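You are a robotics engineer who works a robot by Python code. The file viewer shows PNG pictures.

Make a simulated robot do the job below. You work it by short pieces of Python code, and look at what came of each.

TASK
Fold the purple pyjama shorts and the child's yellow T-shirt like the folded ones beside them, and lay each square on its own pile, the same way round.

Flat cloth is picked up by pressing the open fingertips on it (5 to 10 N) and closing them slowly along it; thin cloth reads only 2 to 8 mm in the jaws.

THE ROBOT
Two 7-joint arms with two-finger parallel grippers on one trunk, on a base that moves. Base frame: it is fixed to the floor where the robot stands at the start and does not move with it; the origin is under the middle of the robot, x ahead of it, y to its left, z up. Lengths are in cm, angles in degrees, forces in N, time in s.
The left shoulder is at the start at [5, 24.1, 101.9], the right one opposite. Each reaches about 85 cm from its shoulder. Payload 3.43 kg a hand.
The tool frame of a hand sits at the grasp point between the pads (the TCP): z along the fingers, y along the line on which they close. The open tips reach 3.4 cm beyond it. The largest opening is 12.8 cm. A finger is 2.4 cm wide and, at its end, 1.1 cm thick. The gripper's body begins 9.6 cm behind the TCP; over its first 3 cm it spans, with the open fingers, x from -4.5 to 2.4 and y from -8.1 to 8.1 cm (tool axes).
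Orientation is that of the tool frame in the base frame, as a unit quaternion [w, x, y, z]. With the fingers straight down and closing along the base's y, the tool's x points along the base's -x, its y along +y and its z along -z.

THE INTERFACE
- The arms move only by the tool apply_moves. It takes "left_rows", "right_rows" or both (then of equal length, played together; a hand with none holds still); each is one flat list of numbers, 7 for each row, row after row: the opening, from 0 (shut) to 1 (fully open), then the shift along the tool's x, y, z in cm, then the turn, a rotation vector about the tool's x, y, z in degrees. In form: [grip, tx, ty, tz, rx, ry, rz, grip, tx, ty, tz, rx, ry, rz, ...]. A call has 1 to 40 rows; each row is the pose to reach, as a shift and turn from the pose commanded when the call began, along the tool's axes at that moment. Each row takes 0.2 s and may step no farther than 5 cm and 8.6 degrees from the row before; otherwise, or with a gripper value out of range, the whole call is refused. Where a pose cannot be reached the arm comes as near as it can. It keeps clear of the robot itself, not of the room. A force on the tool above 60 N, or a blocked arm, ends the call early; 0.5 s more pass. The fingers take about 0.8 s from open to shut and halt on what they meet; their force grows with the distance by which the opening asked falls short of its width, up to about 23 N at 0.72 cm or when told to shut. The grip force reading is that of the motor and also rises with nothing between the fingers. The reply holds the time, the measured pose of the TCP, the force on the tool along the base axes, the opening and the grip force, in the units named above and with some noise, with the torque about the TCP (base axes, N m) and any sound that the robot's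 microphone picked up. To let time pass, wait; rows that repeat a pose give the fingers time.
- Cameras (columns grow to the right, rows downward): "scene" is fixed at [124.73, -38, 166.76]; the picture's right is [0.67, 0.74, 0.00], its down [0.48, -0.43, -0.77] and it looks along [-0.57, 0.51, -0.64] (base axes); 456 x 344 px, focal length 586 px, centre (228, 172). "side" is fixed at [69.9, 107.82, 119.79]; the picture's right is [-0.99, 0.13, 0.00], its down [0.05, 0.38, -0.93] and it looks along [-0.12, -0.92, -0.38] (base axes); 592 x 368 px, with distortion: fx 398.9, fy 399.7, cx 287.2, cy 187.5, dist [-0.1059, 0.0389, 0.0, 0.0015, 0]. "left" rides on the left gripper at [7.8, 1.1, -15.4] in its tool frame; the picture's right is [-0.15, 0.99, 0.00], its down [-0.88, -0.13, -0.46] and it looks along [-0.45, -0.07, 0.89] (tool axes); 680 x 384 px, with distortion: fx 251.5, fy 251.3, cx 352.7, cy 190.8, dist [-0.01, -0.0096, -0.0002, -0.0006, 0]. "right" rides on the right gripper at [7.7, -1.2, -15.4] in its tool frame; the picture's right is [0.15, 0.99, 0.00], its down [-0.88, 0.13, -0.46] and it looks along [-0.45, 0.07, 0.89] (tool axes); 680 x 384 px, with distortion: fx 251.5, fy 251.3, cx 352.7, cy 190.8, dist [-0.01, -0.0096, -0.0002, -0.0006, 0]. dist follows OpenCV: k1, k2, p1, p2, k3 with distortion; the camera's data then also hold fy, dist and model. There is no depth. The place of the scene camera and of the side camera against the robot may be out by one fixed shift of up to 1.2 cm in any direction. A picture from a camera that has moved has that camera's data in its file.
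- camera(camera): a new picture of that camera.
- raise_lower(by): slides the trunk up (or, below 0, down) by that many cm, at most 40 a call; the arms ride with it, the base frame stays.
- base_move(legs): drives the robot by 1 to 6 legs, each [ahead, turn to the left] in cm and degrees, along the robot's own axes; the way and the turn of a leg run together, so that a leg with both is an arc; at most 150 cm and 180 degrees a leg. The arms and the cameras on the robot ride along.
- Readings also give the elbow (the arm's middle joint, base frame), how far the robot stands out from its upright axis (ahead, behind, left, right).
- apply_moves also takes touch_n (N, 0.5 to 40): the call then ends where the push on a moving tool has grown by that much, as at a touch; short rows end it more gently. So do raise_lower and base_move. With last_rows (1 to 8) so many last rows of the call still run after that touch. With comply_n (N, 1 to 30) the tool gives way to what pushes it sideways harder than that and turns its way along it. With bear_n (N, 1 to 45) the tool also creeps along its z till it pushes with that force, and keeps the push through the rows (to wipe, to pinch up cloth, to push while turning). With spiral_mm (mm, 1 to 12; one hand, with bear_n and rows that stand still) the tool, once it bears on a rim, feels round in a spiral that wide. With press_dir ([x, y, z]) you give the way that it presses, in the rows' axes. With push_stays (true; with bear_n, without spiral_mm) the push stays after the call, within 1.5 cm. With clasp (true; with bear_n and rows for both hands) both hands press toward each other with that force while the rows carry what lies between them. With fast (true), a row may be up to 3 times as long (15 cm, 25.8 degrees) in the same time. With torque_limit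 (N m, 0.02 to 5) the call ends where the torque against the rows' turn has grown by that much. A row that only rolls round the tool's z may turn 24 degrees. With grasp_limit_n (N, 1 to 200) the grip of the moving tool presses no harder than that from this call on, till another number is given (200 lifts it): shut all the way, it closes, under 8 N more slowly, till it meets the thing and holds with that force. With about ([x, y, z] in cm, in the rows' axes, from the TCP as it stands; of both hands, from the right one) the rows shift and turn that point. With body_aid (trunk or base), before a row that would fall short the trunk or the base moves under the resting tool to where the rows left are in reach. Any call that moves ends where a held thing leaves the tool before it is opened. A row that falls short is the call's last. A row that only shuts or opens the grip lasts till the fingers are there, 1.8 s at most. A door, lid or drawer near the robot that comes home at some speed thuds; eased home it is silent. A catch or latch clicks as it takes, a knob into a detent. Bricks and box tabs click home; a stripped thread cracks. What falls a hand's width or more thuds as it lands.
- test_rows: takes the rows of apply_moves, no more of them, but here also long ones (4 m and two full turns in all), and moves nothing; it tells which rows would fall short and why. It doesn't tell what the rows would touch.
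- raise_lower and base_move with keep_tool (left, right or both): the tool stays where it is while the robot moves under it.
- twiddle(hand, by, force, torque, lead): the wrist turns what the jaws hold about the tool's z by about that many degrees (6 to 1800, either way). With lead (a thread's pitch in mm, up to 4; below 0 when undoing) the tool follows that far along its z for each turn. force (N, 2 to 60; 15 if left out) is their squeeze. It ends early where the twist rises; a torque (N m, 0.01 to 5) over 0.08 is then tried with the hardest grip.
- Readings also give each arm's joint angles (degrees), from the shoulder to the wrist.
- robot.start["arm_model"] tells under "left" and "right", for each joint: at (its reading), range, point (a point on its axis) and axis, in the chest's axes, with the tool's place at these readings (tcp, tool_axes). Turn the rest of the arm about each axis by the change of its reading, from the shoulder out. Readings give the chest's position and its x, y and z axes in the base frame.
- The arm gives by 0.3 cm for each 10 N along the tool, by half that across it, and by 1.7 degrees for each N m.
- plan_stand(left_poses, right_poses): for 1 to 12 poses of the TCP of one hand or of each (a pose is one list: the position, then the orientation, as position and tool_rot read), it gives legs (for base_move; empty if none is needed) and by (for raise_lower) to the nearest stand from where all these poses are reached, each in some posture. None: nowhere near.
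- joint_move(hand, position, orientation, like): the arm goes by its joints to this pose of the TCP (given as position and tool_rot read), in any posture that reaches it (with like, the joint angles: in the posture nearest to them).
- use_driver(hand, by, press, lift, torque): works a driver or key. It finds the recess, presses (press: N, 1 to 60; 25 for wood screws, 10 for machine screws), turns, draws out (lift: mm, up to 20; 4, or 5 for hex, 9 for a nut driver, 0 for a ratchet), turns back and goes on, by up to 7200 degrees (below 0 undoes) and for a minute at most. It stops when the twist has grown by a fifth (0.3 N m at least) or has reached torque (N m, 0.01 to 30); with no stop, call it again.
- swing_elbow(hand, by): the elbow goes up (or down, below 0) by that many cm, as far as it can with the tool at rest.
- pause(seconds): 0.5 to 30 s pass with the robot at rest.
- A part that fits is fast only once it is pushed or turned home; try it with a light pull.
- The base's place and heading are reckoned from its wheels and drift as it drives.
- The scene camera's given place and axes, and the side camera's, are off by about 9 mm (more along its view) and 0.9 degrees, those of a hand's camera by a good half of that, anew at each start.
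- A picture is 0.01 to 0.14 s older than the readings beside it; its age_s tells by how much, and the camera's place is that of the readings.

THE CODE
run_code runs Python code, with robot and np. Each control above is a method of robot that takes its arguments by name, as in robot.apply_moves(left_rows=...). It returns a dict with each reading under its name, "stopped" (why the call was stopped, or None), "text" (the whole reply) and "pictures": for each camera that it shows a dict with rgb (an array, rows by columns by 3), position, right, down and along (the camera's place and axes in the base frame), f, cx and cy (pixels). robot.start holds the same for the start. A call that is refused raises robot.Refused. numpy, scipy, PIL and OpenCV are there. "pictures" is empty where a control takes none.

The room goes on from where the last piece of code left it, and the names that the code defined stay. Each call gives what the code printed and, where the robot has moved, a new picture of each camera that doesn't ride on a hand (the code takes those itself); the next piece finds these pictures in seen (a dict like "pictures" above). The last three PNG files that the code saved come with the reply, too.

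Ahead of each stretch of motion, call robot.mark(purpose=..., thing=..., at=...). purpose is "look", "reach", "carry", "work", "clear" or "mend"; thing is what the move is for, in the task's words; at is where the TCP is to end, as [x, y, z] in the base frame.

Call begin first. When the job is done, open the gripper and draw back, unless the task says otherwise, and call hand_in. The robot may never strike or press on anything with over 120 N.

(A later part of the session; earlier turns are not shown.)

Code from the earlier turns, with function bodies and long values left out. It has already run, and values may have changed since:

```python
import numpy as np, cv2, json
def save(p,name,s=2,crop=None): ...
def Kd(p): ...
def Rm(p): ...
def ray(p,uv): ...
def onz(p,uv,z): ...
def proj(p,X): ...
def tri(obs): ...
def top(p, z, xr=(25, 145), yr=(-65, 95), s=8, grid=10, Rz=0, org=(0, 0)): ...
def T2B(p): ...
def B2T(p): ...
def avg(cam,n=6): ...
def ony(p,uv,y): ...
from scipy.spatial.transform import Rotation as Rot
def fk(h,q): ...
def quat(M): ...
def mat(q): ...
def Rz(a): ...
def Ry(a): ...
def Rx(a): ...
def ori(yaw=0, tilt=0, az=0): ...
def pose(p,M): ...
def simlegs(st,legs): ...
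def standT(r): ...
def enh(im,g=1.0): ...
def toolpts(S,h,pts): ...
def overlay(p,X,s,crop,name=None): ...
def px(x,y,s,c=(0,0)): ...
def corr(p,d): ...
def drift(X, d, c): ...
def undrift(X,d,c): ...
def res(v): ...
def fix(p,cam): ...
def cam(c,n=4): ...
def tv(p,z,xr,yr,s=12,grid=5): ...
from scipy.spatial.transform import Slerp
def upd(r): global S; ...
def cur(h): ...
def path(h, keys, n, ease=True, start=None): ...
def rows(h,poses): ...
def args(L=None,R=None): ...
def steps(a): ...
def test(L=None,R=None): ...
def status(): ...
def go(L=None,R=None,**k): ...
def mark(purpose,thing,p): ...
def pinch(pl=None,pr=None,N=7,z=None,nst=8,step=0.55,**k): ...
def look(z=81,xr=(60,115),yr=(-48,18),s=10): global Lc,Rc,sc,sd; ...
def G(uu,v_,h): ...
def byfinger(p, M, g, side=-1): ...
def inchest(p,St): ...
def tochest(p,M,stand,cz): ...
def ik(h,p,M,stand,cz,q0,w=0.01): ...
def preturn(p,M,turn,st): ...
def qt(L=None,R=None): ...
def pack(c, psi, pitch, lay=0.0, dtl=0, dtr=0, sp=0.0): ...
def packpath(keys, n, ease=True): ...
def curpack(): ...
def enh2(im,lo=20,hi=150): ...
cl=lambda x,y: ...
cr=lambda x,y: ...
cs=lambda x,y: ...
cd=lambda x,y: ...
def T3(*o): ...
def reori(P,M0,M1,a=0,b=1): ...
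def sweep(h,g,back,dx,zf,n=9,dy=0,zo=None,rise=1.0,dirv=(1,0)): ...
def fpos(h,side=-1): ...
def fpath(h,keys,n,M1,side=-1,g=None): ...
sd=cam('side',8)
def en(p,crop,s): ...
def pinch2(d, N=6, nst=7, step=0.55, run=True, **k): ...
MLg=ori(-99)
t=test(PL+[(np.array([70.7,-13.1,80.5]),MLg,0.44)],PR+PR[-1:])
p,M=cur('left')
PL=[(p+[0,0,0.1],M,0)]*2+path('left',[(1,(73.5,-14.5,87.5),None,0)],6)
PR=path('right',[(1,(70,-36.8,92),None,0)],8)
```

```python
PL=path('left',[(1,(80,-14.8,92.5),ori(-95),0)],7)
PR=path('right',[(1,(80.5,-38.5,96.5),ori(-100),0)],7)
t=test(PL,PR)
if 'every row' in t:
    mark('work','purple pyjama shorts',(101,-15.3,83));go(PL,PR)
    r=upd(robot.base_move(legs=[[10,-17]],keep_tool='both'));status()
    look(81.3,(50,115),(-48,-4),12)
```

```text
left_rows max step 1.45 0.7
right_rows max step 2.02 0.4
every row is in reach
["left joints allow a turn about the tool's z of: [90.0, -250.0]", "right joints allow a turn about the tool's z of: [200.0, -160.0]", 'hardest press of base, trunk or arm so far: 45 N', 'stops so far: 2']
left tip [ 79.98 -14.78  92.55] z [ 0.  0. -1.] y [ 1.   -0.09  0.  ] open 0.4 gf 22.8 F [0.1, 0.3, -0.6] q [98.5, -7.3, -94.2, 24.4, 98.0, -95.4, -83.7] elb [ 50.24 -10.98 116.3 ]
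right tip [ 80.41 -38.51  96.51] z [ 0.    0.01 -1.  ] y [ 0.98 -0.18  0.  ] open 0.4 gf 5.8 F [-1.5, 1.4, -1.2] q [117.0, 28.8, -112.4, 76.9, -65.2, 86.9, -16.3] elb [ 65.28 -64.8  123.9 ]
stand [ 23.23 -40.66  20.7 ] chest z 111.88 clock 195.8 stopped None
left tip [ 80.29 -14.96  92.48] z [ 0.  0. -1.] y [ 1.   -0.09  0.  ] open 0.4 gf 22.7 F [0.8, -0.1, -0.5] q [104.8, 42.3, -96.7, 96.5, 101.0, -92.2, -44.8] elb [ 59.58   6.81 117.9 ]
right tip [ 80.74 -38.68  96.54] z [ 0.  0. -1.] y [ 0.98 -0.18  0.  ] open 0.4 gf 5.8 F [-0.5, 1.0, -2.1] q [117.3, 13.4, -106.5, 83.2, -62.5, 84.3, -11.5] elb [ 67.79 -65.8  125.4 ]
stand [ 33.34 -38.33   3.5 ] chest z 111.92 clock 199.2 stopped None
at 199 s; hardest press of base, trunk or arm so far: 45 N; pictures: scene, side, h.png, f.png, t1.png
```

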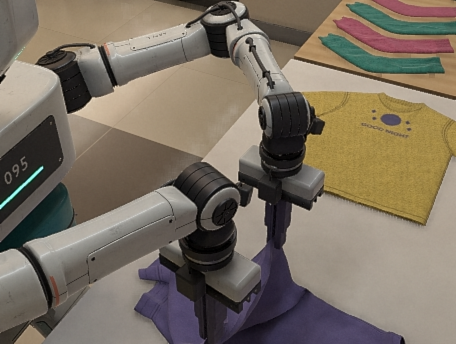

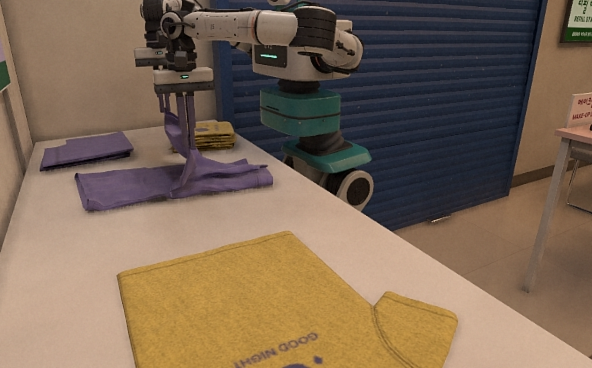

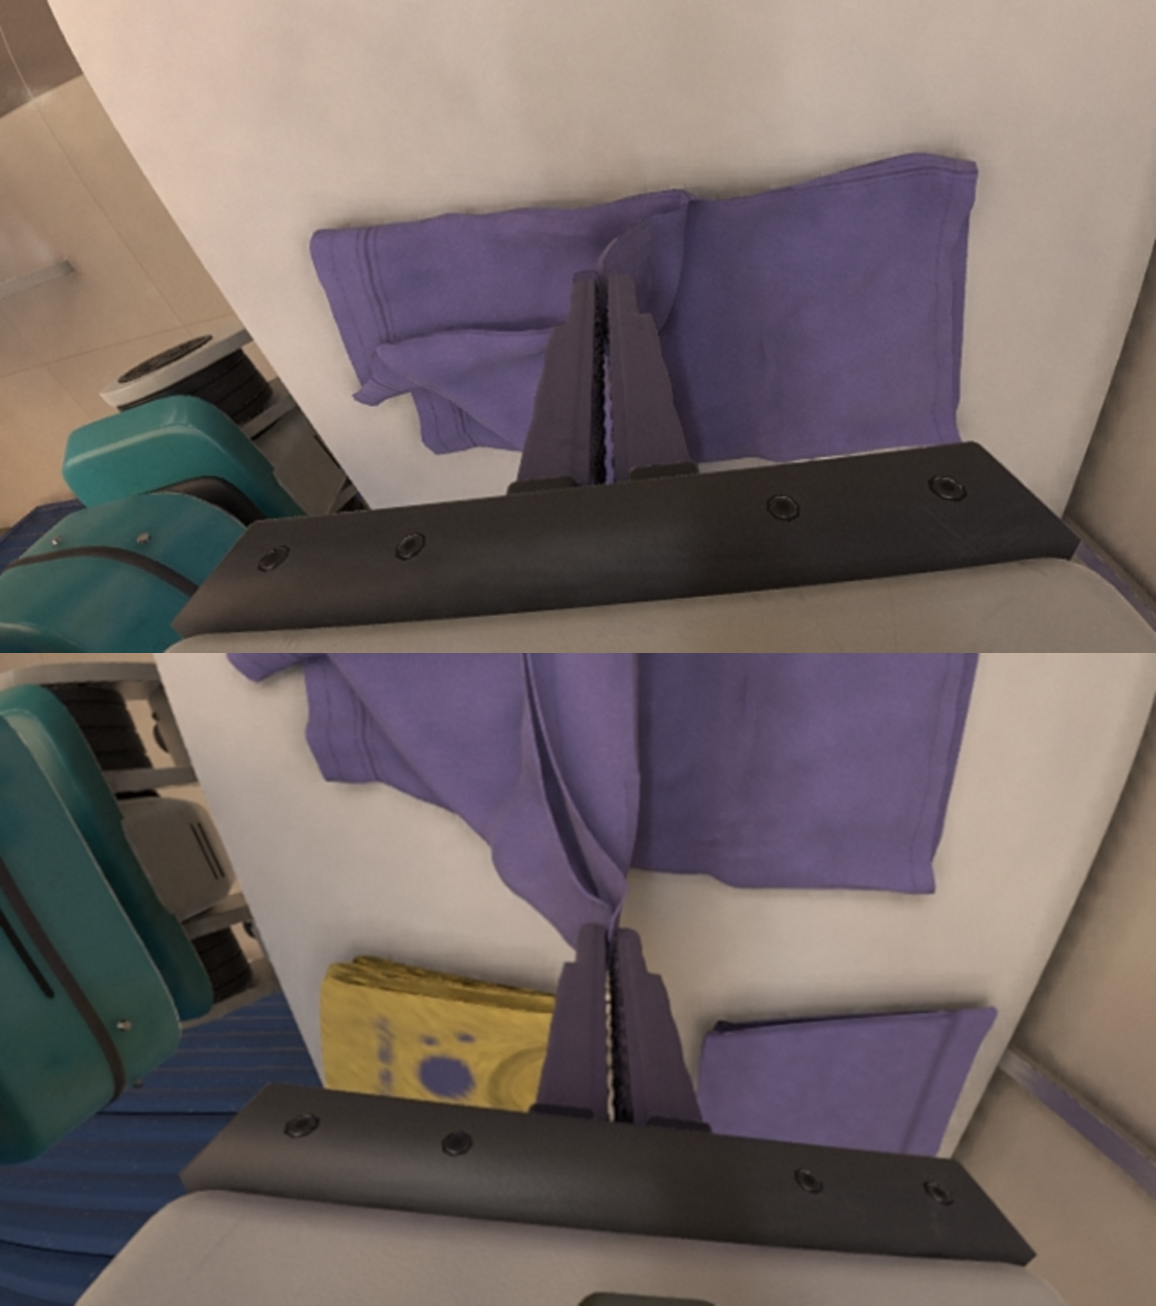

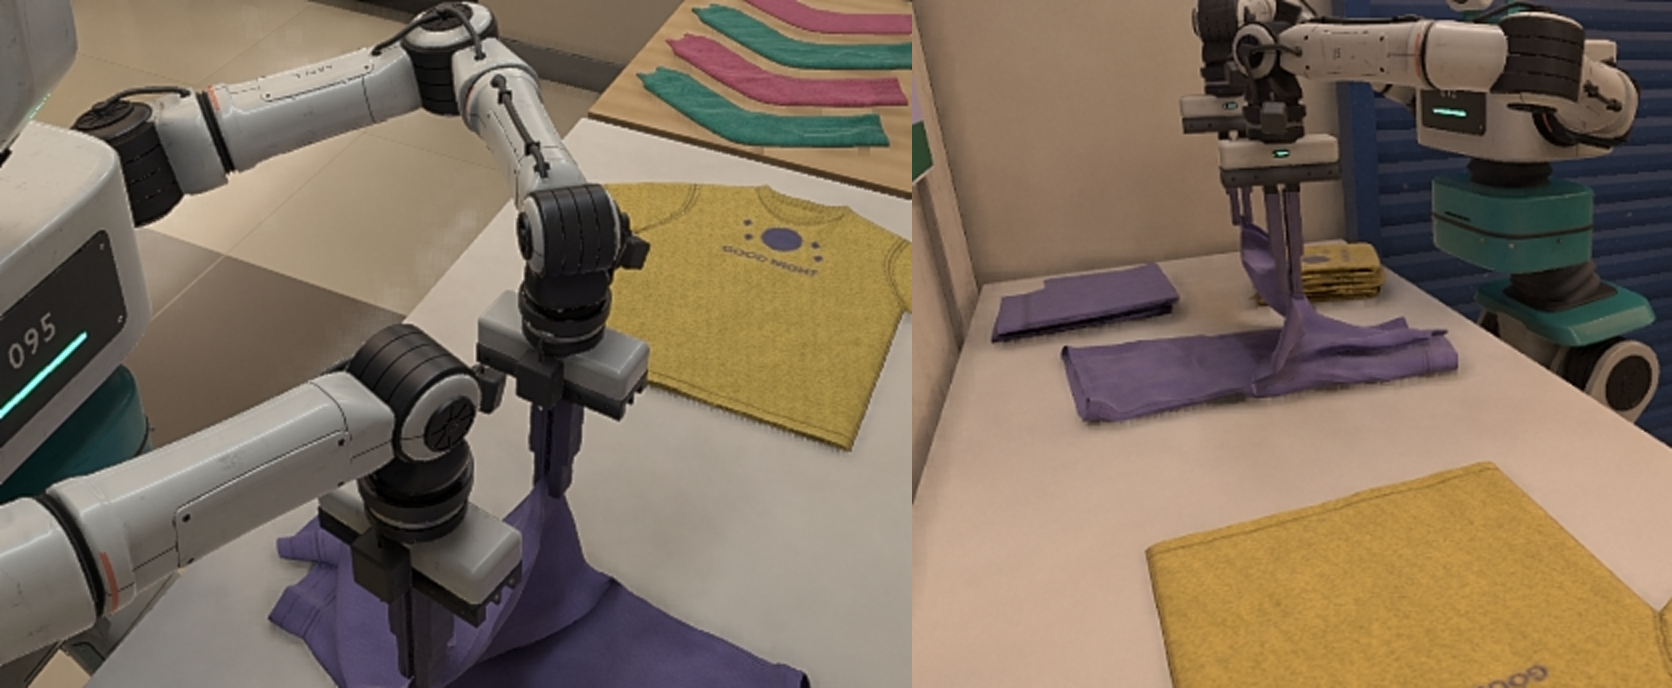

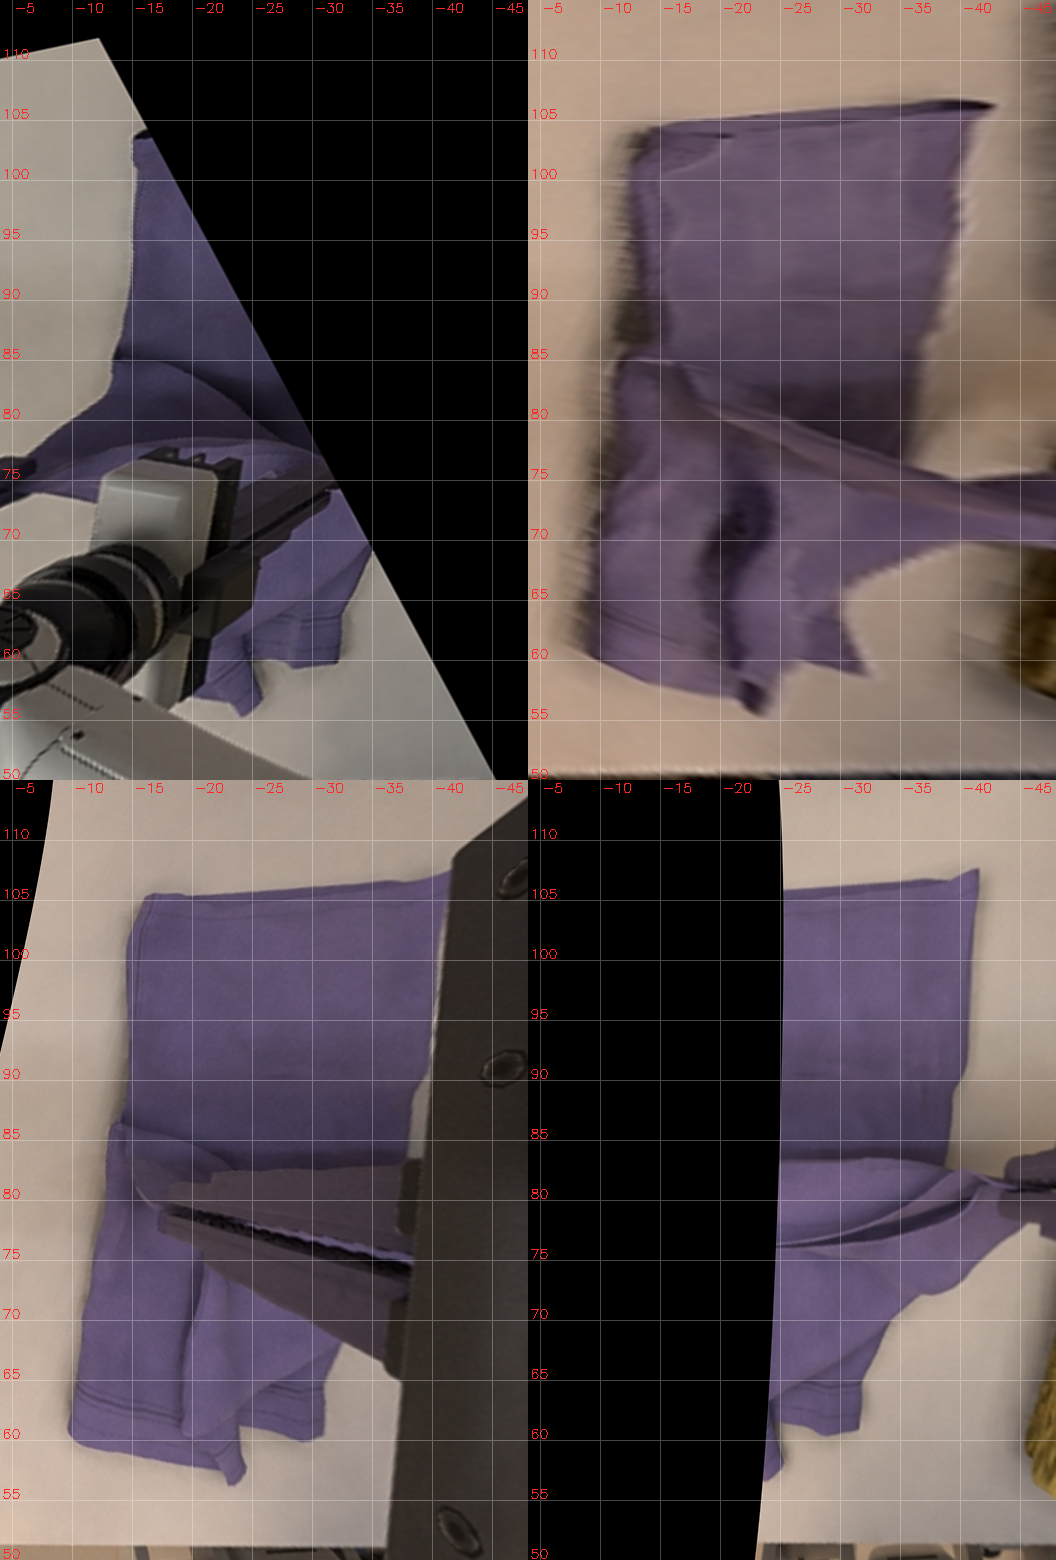

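```python
ML=ori(-92,16,0);MR=ori(-120,24,15)
PL=path('left',[(.42,(90,-15.3,92.8),None,0),(.72,(96.5,-15.5,89),None,0),(1,(100.3,-15.7,83.3),None,0)],14)
PR=path('right',[(.42,(92.5,-40,96),None,0),(.72,(100.5,-40.5,90.5),None,0),(1,(105,-40.2,83.2),None,0)],14)
PL=reori(PL,cur('left')[1],ML,.2,1);PR=reori(PR,cur('right')[1],MR,.1,1)
t=test(PL,PR)
if 'every row' in t:
    mark('work','purple pyjama shorts',(100.3,-15.7,83.3));go(PL,PR)
    look(81.3,(50,115),(-48,-4),12)
```

```text
left_rows max step 2.26 1.4
right_rows max step 2.94 2.4
every row is in reach
["left joints allow a turn about the tool's z of: [110.0, -230.0]", "right joints allow a turn about the tool's z of: [190.0, -150.0]", 'hardest press of base, trunk or arm so far: 45 N', 'stops so far: 2']
left tip [100.3  -15.81  83.23] z [ 0.28 -0.   -0.96] y [ 0.96 -0.04  0.28] open 0.4 gf 22.9 F [1.3, -2.5, 1.2] q [91.4, 22.1, -99.5, 56.3, 87.7, -69.5, -59.8] elb [ 66.15  -2.44 112.4 ]
right tip [105.01 -40.13  83.14] z [ 0.39  0.11 -0.91] y [ 0.81 -0.51  0.29] open 0.4 gf 5.6 F [-2.4, 3.2, -1.1] q [95.1, 4.5, -114.5, 45.9, -81.8, 55.5, -13.8] elb [ 71.03 -60.91 113.9 ]
stand [ 33.35 -38.33   3.5 ] chest z 111.98 clock 202.5 stopped None
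at 203 s; hardest press of base, trunk or arm so far: 45 N; pictures: scene, side, h.png, f.png, t1.png
```

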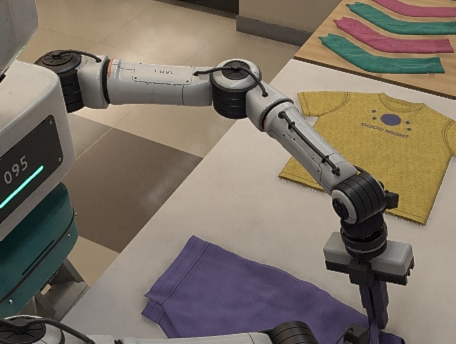

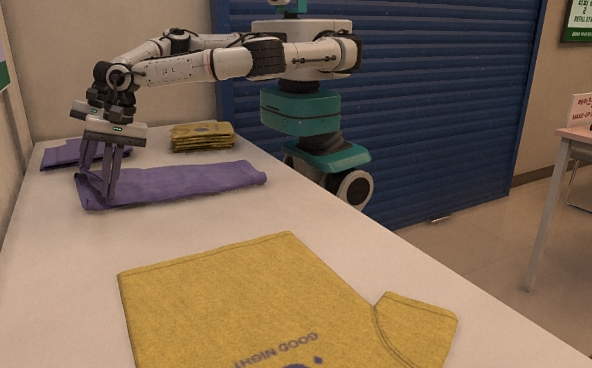

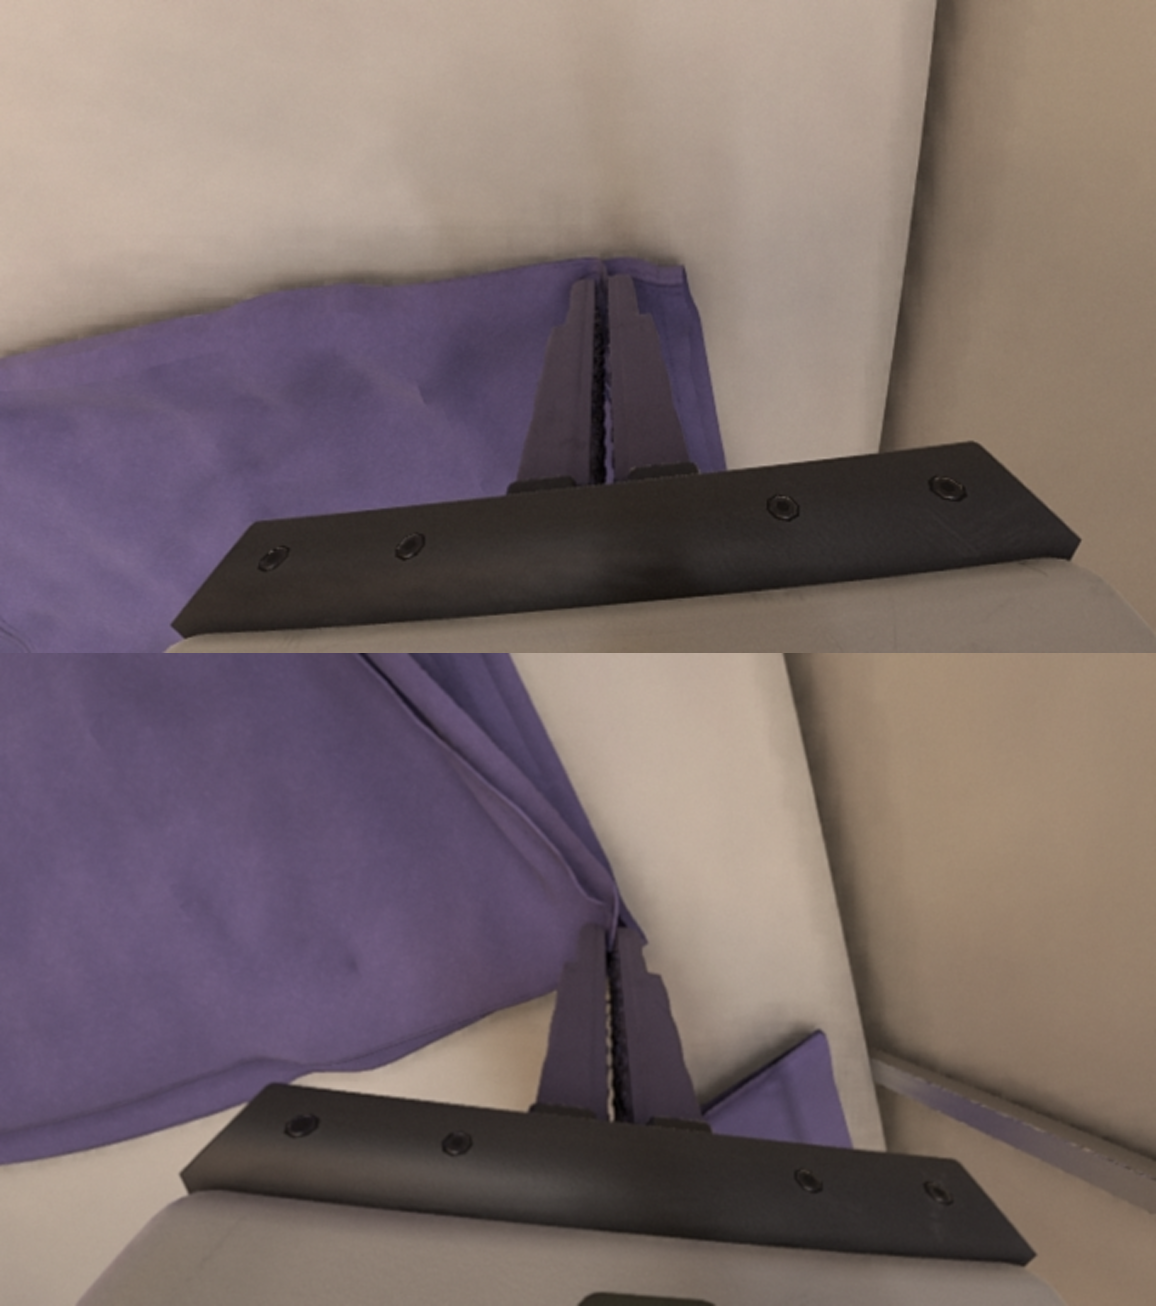

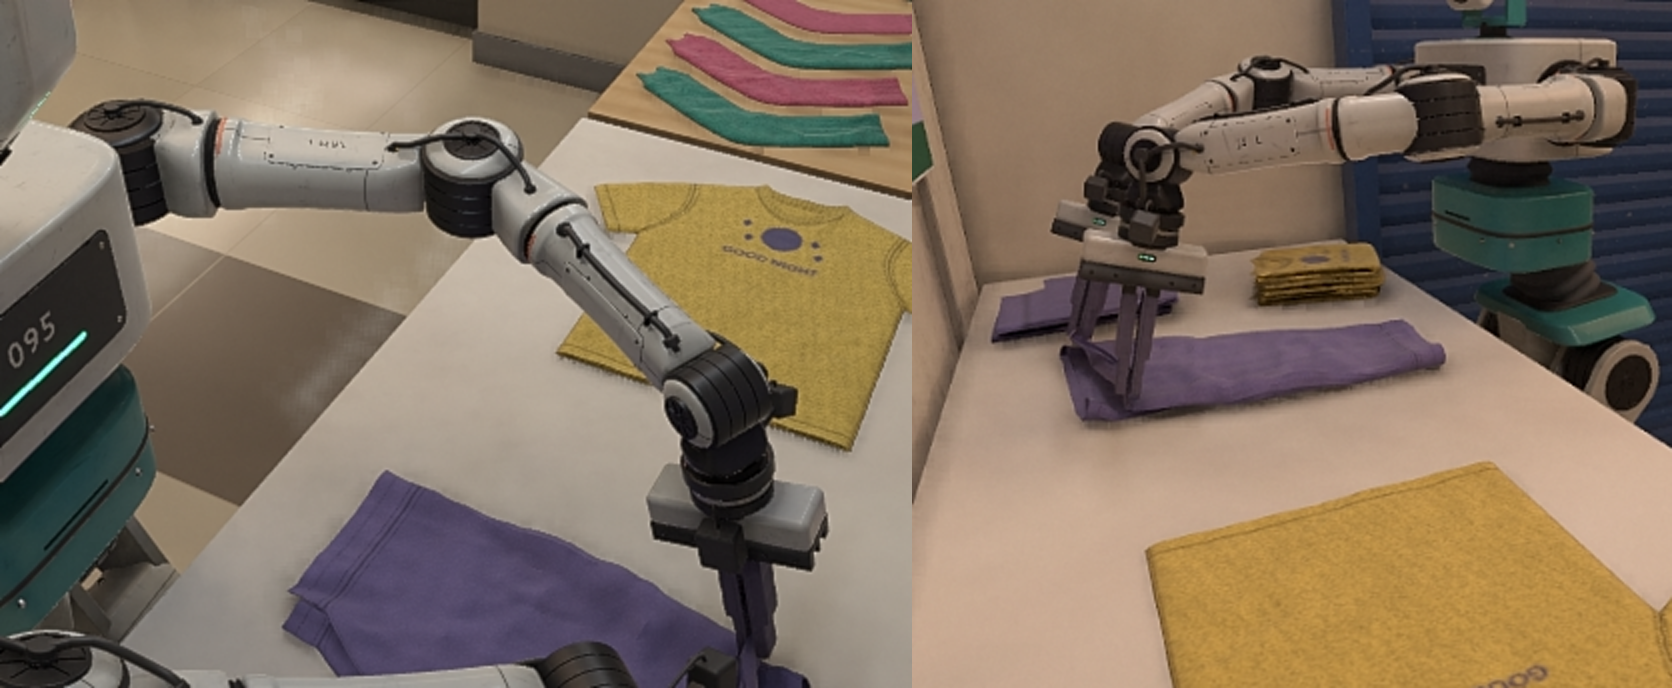

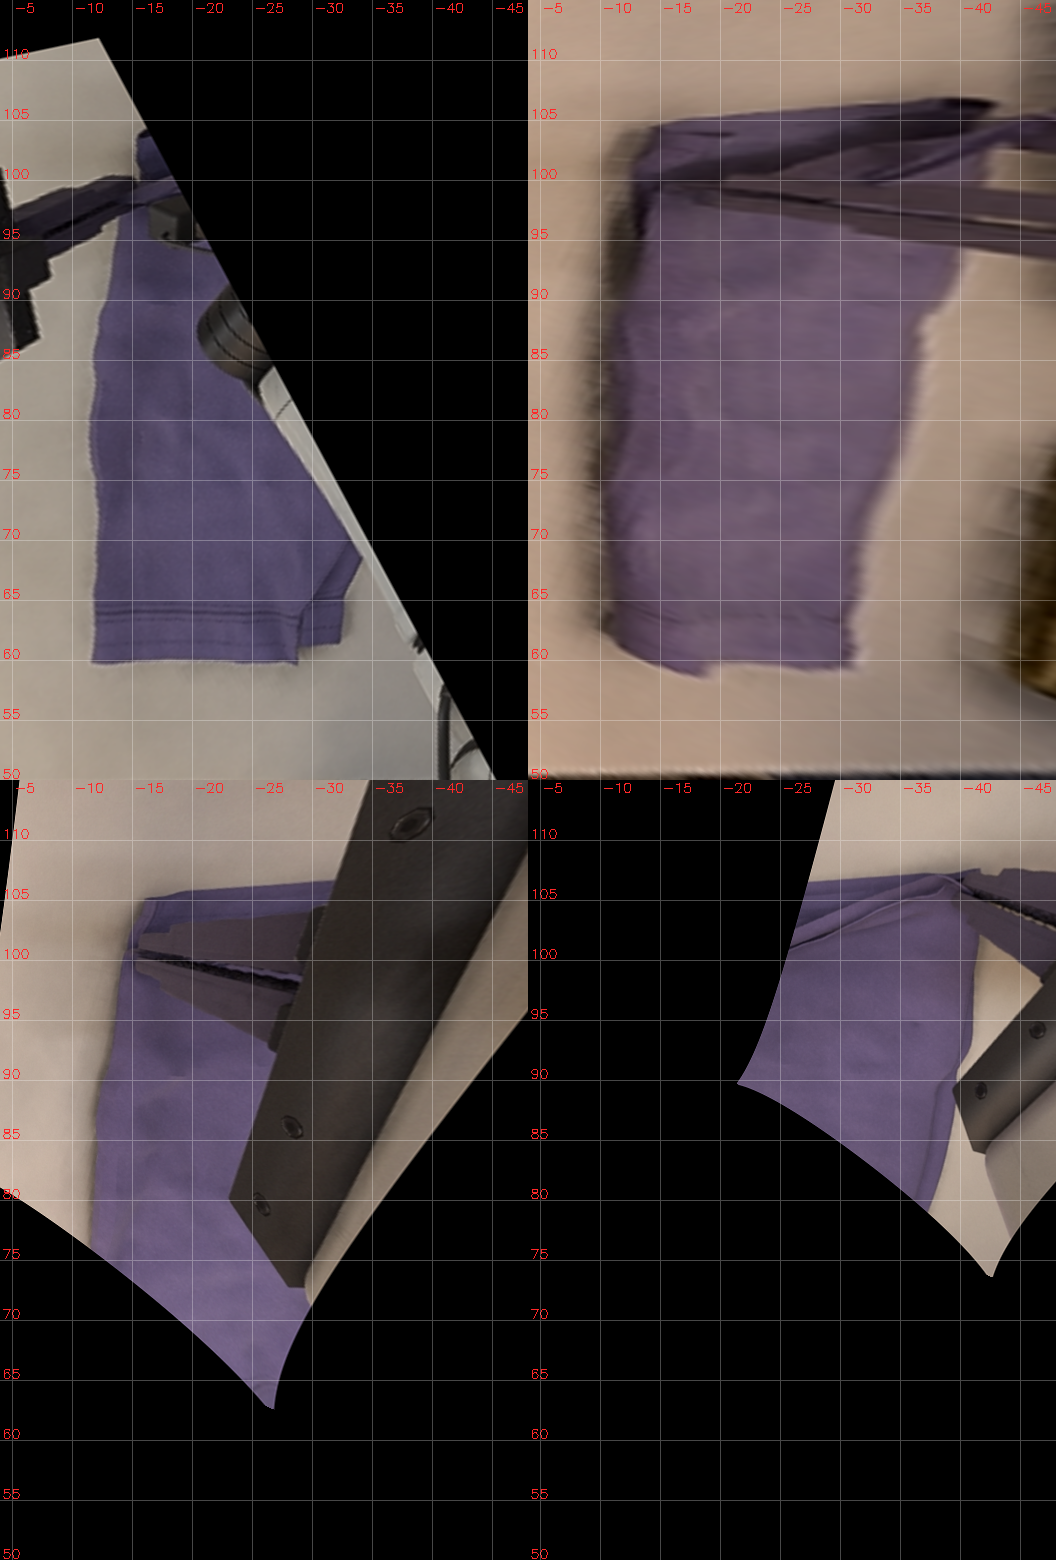

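```python
SL=sweep('left',0.4,0.6,5.8,82.3,7,dy=0.2,rise=1.2)
d=np.array([np.cos(np.radians(-25)),np.sin(np.radians(-25))])
SR=sweep('right',0.36,0.0,2.0,82.8,7,rise=3.0,dirv=d)
t=test(SL,SR)
if 'every row' in t:
    mark('work','purple pyjama shorts',SL[-1][0]);go(SL,SR)
    look(81.3,(50,115),(-48,-4),12)
    save(sd,'f.png',8,(60,140,200,220))
```

```text
left_rows max step 1.23 0.0
right_rows max step 1.74 0.0
left hand would fall short: row 9, 10, 11 (row 9: the arm is stretched; short by 0.8 cm and 0.0 degrees; no clear posture reaches the last pose from here; it does with the base 10.0 cm ahead and 0.0 to the left; it does with the tool turned by [9.0, -29.0, 0.0] degrees about the base axes; with body_aid the robot looks for a place from which the rows are in reach)
at 203 s; hardest press of base, trunk or arm so far: 45 N; pictures: scene, side
```

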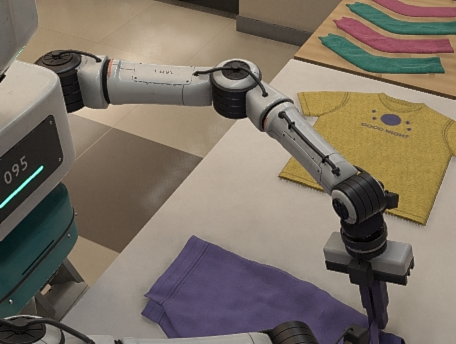

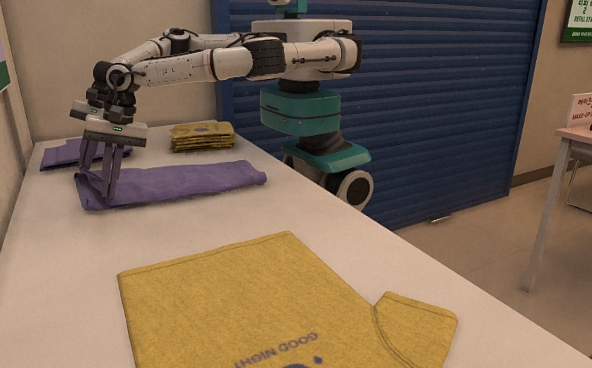

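```python
def retilt(P,M1,side=-1,a=0.3):
    n=len(P);sl=Slerp([0,1],Rot.from_matrix([P[0][1],M1]));out=[]
    for i,(p,M,g) in enumerate(P):
        f=p+side*g*6.4*M[:,1];M2=sl(np.clip(((i+1)/n-a)/(1-a),0,1)).as_matrix();out.append((byfinger(f,M2,g,side),M2,g))
    return out
SL2=retilt(SL,ori(-92,28,0))
t=test(SL2,SR)
if 'every row' in t:
    mark('work','purple pyjama shorts',SL2[-1][0]);go(SL2,SR)
    look(81.3,(50,115),(-48,-4),12)
    save(sd,'f.png',8,(60,140,200,220))
```

```text
left_rows max step 1.15 1.6
right_rows max step 1.74 0.0
every row is in reach
["left joints allow a turn about the tool's z of: [100.0, -240.0]", "right joints allow a turn about the tool's z of: [200.0, -140.0]", 'hardest press of base, trunk or arm so far: 45 N', 'stops so far: 2']
left tip [108.36 -15.59  84.79] z [ 0.46 -0.   -0.89] y [ 0.88 -0.04  0.46] open 5.15 gf 0.0 F [-1.6, 0.5, 2.2] q [88.9, 14.7, -96.7, 40.1, 83.0, -59.2, -66.5] elb [ 67.33  -6.26 111.2 ]
right tip [108.63 -42.25  86.54] z [ 0.39  0.11 -0.91] y [ 0.81 -0.52  0.29] open 4.62 gf 0.0 F [-0.5, 1.4, 0.2] q [93.4, -1.2, -109.5, 25.4, -77.0, 61.4, -29.7] elb [ 70.78 -57.74 113.1 ]
stand [ 33.35 -38.33   3.5 ] chest z 111.98 clock 205.4 stopped None
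at 205 s; hardest press of base, trunk or arm so far: 45 N; pictures: scene, side, h.png, t1.png, f.png
```

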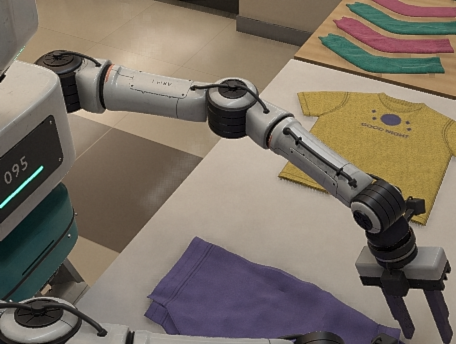

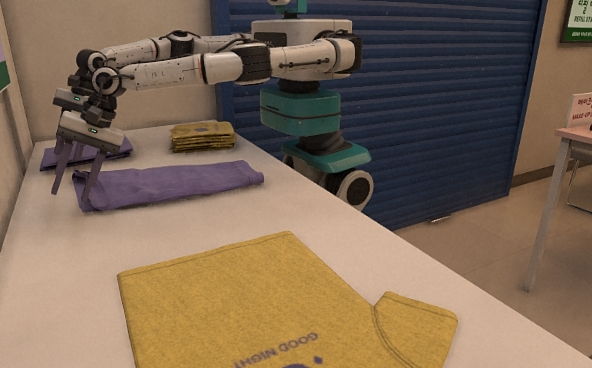

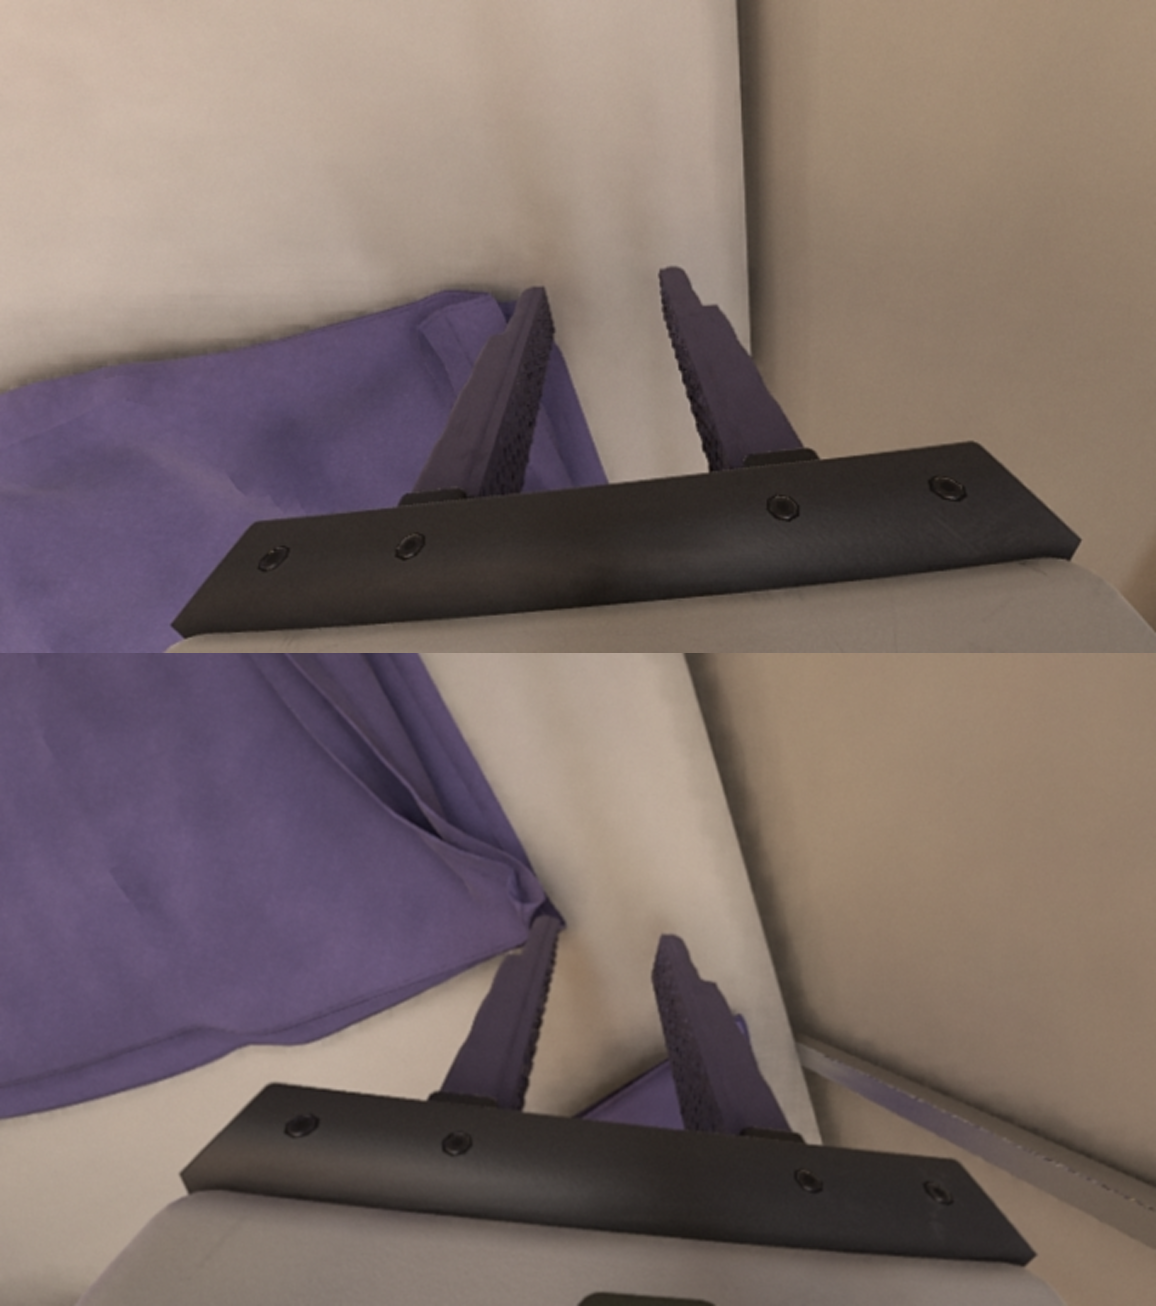

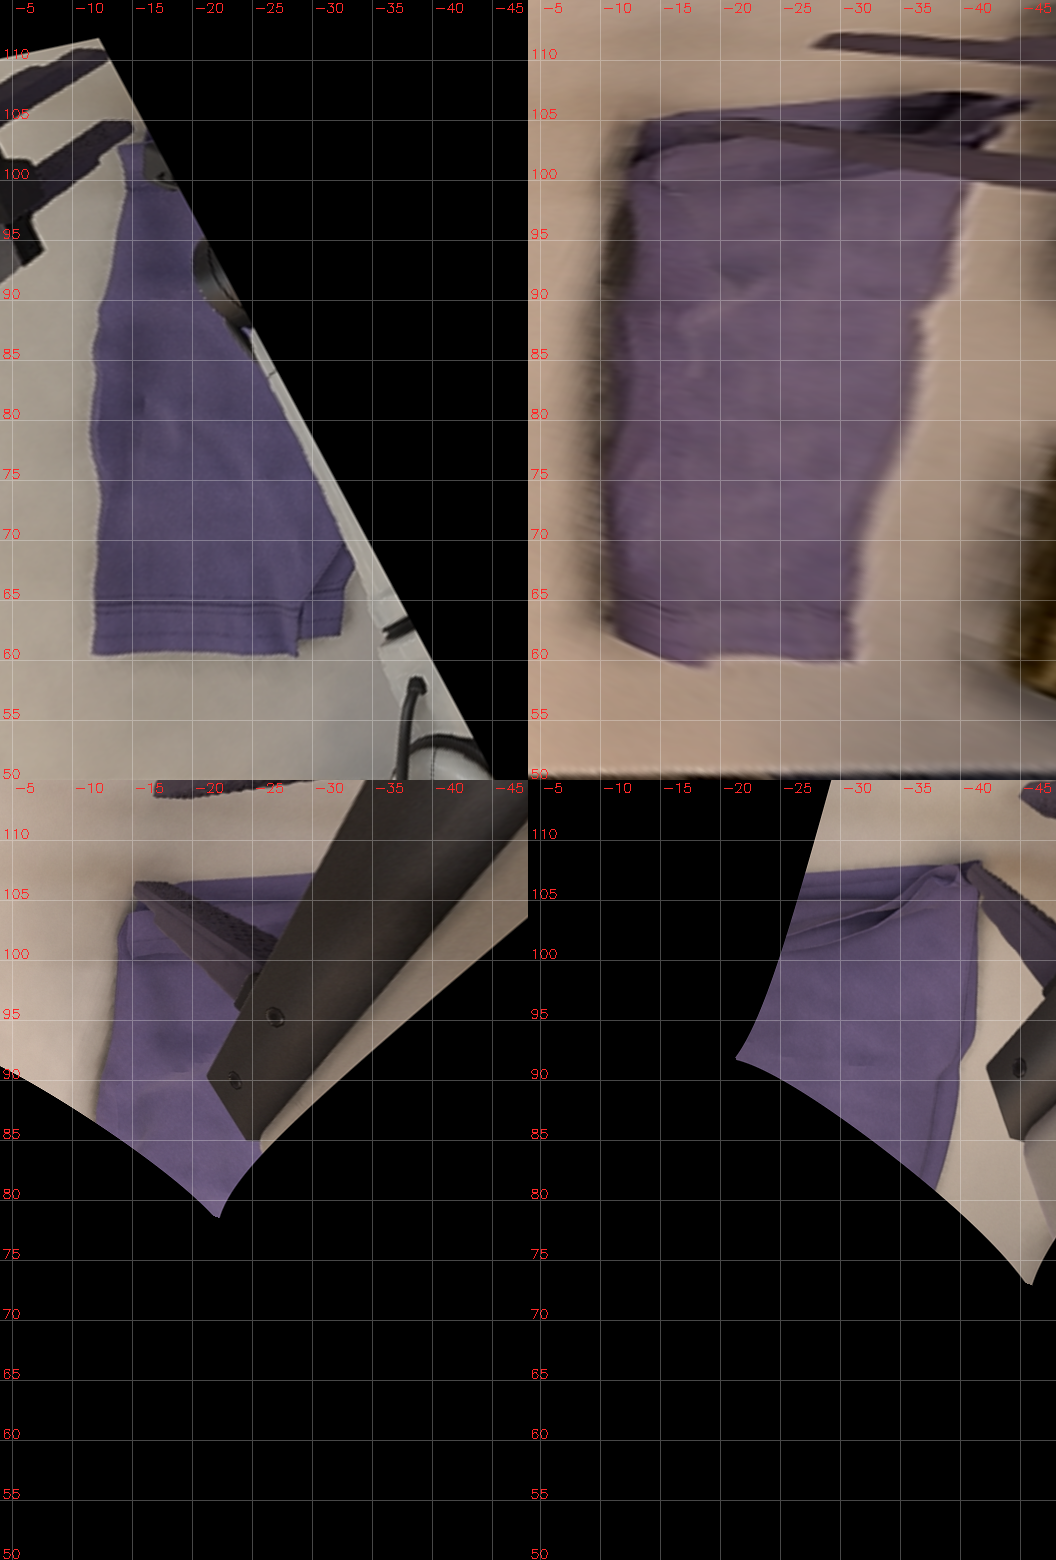

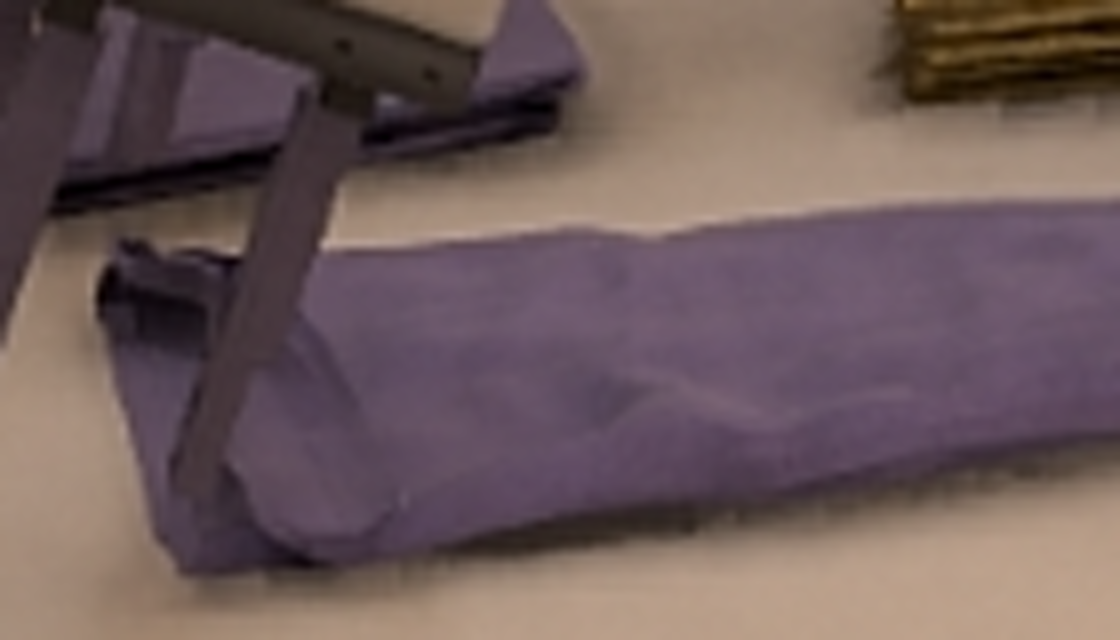

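```python
PL=path('left',[(.3,(105.5,-15.5,92),None,None),(1,(87,-16.5,100),None,0.42)],13)
PR=path('right',[(.3,(105.5,-41,93),None,None),(1,(82,-38,100),None,0.42)],13)
PL=reori(PL,cur('left')[1],ori(-104,5,-104),.1,1);PR=reori(PR,cur('right')[1],ori(-104,8,76),.1,1)
t=test(PL,PR)
if 'every row' in t:
    mark('reach','purple pyjama shorts',(62,-13,81));go(PL,PR)
    look(81.3,(50,115),(-48,-4),12)
```

```text
left_rows max step 2.59 2.7
right_rows max step 3.31 2.2
every row is in reach
["left joints allow a turn about the tool's z of: [100.0, -240.0]", "right joints allow a turn about the tool's z of: [210.0, -160.0]", 'hardest press of base, trunk or arm so far: 45 N', 'stops so far: 2']
left tip [ 86.93 -16.54  99.9 ] z [-0.01 -0.08 -1.  ] y [ 0.97 -0.24  0.01] open 5.42 gf 0.0 F [0.5, 0.8, 0.5] q [106.4, 30.8, -89.7, 70.2, 104.8, -100.7, -65.4] elb [ 62.95   1.68 119.7 ]
right tip [ 82.04 -38.04 100.01] z [ 0.04  0.13 -0.99] y [ 0.97 -0.24  0.  ] open 5.33 gf 0.1 F [-0.1, 1.4, -1.4] q [117.7, 18.1, -101.9, 83.5, -62.4, 82.8, -9.9] elb [ 67.32 -68.29 125.5 ]
stand [ 33.35 -38.33   3.5 ] chest z 111.87 clock 208.6 stopped None
at 209 s; hardest press of base, trunk or arm so far: 45 N; pictures: scene, side, h.png, f.png, t1.png
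```

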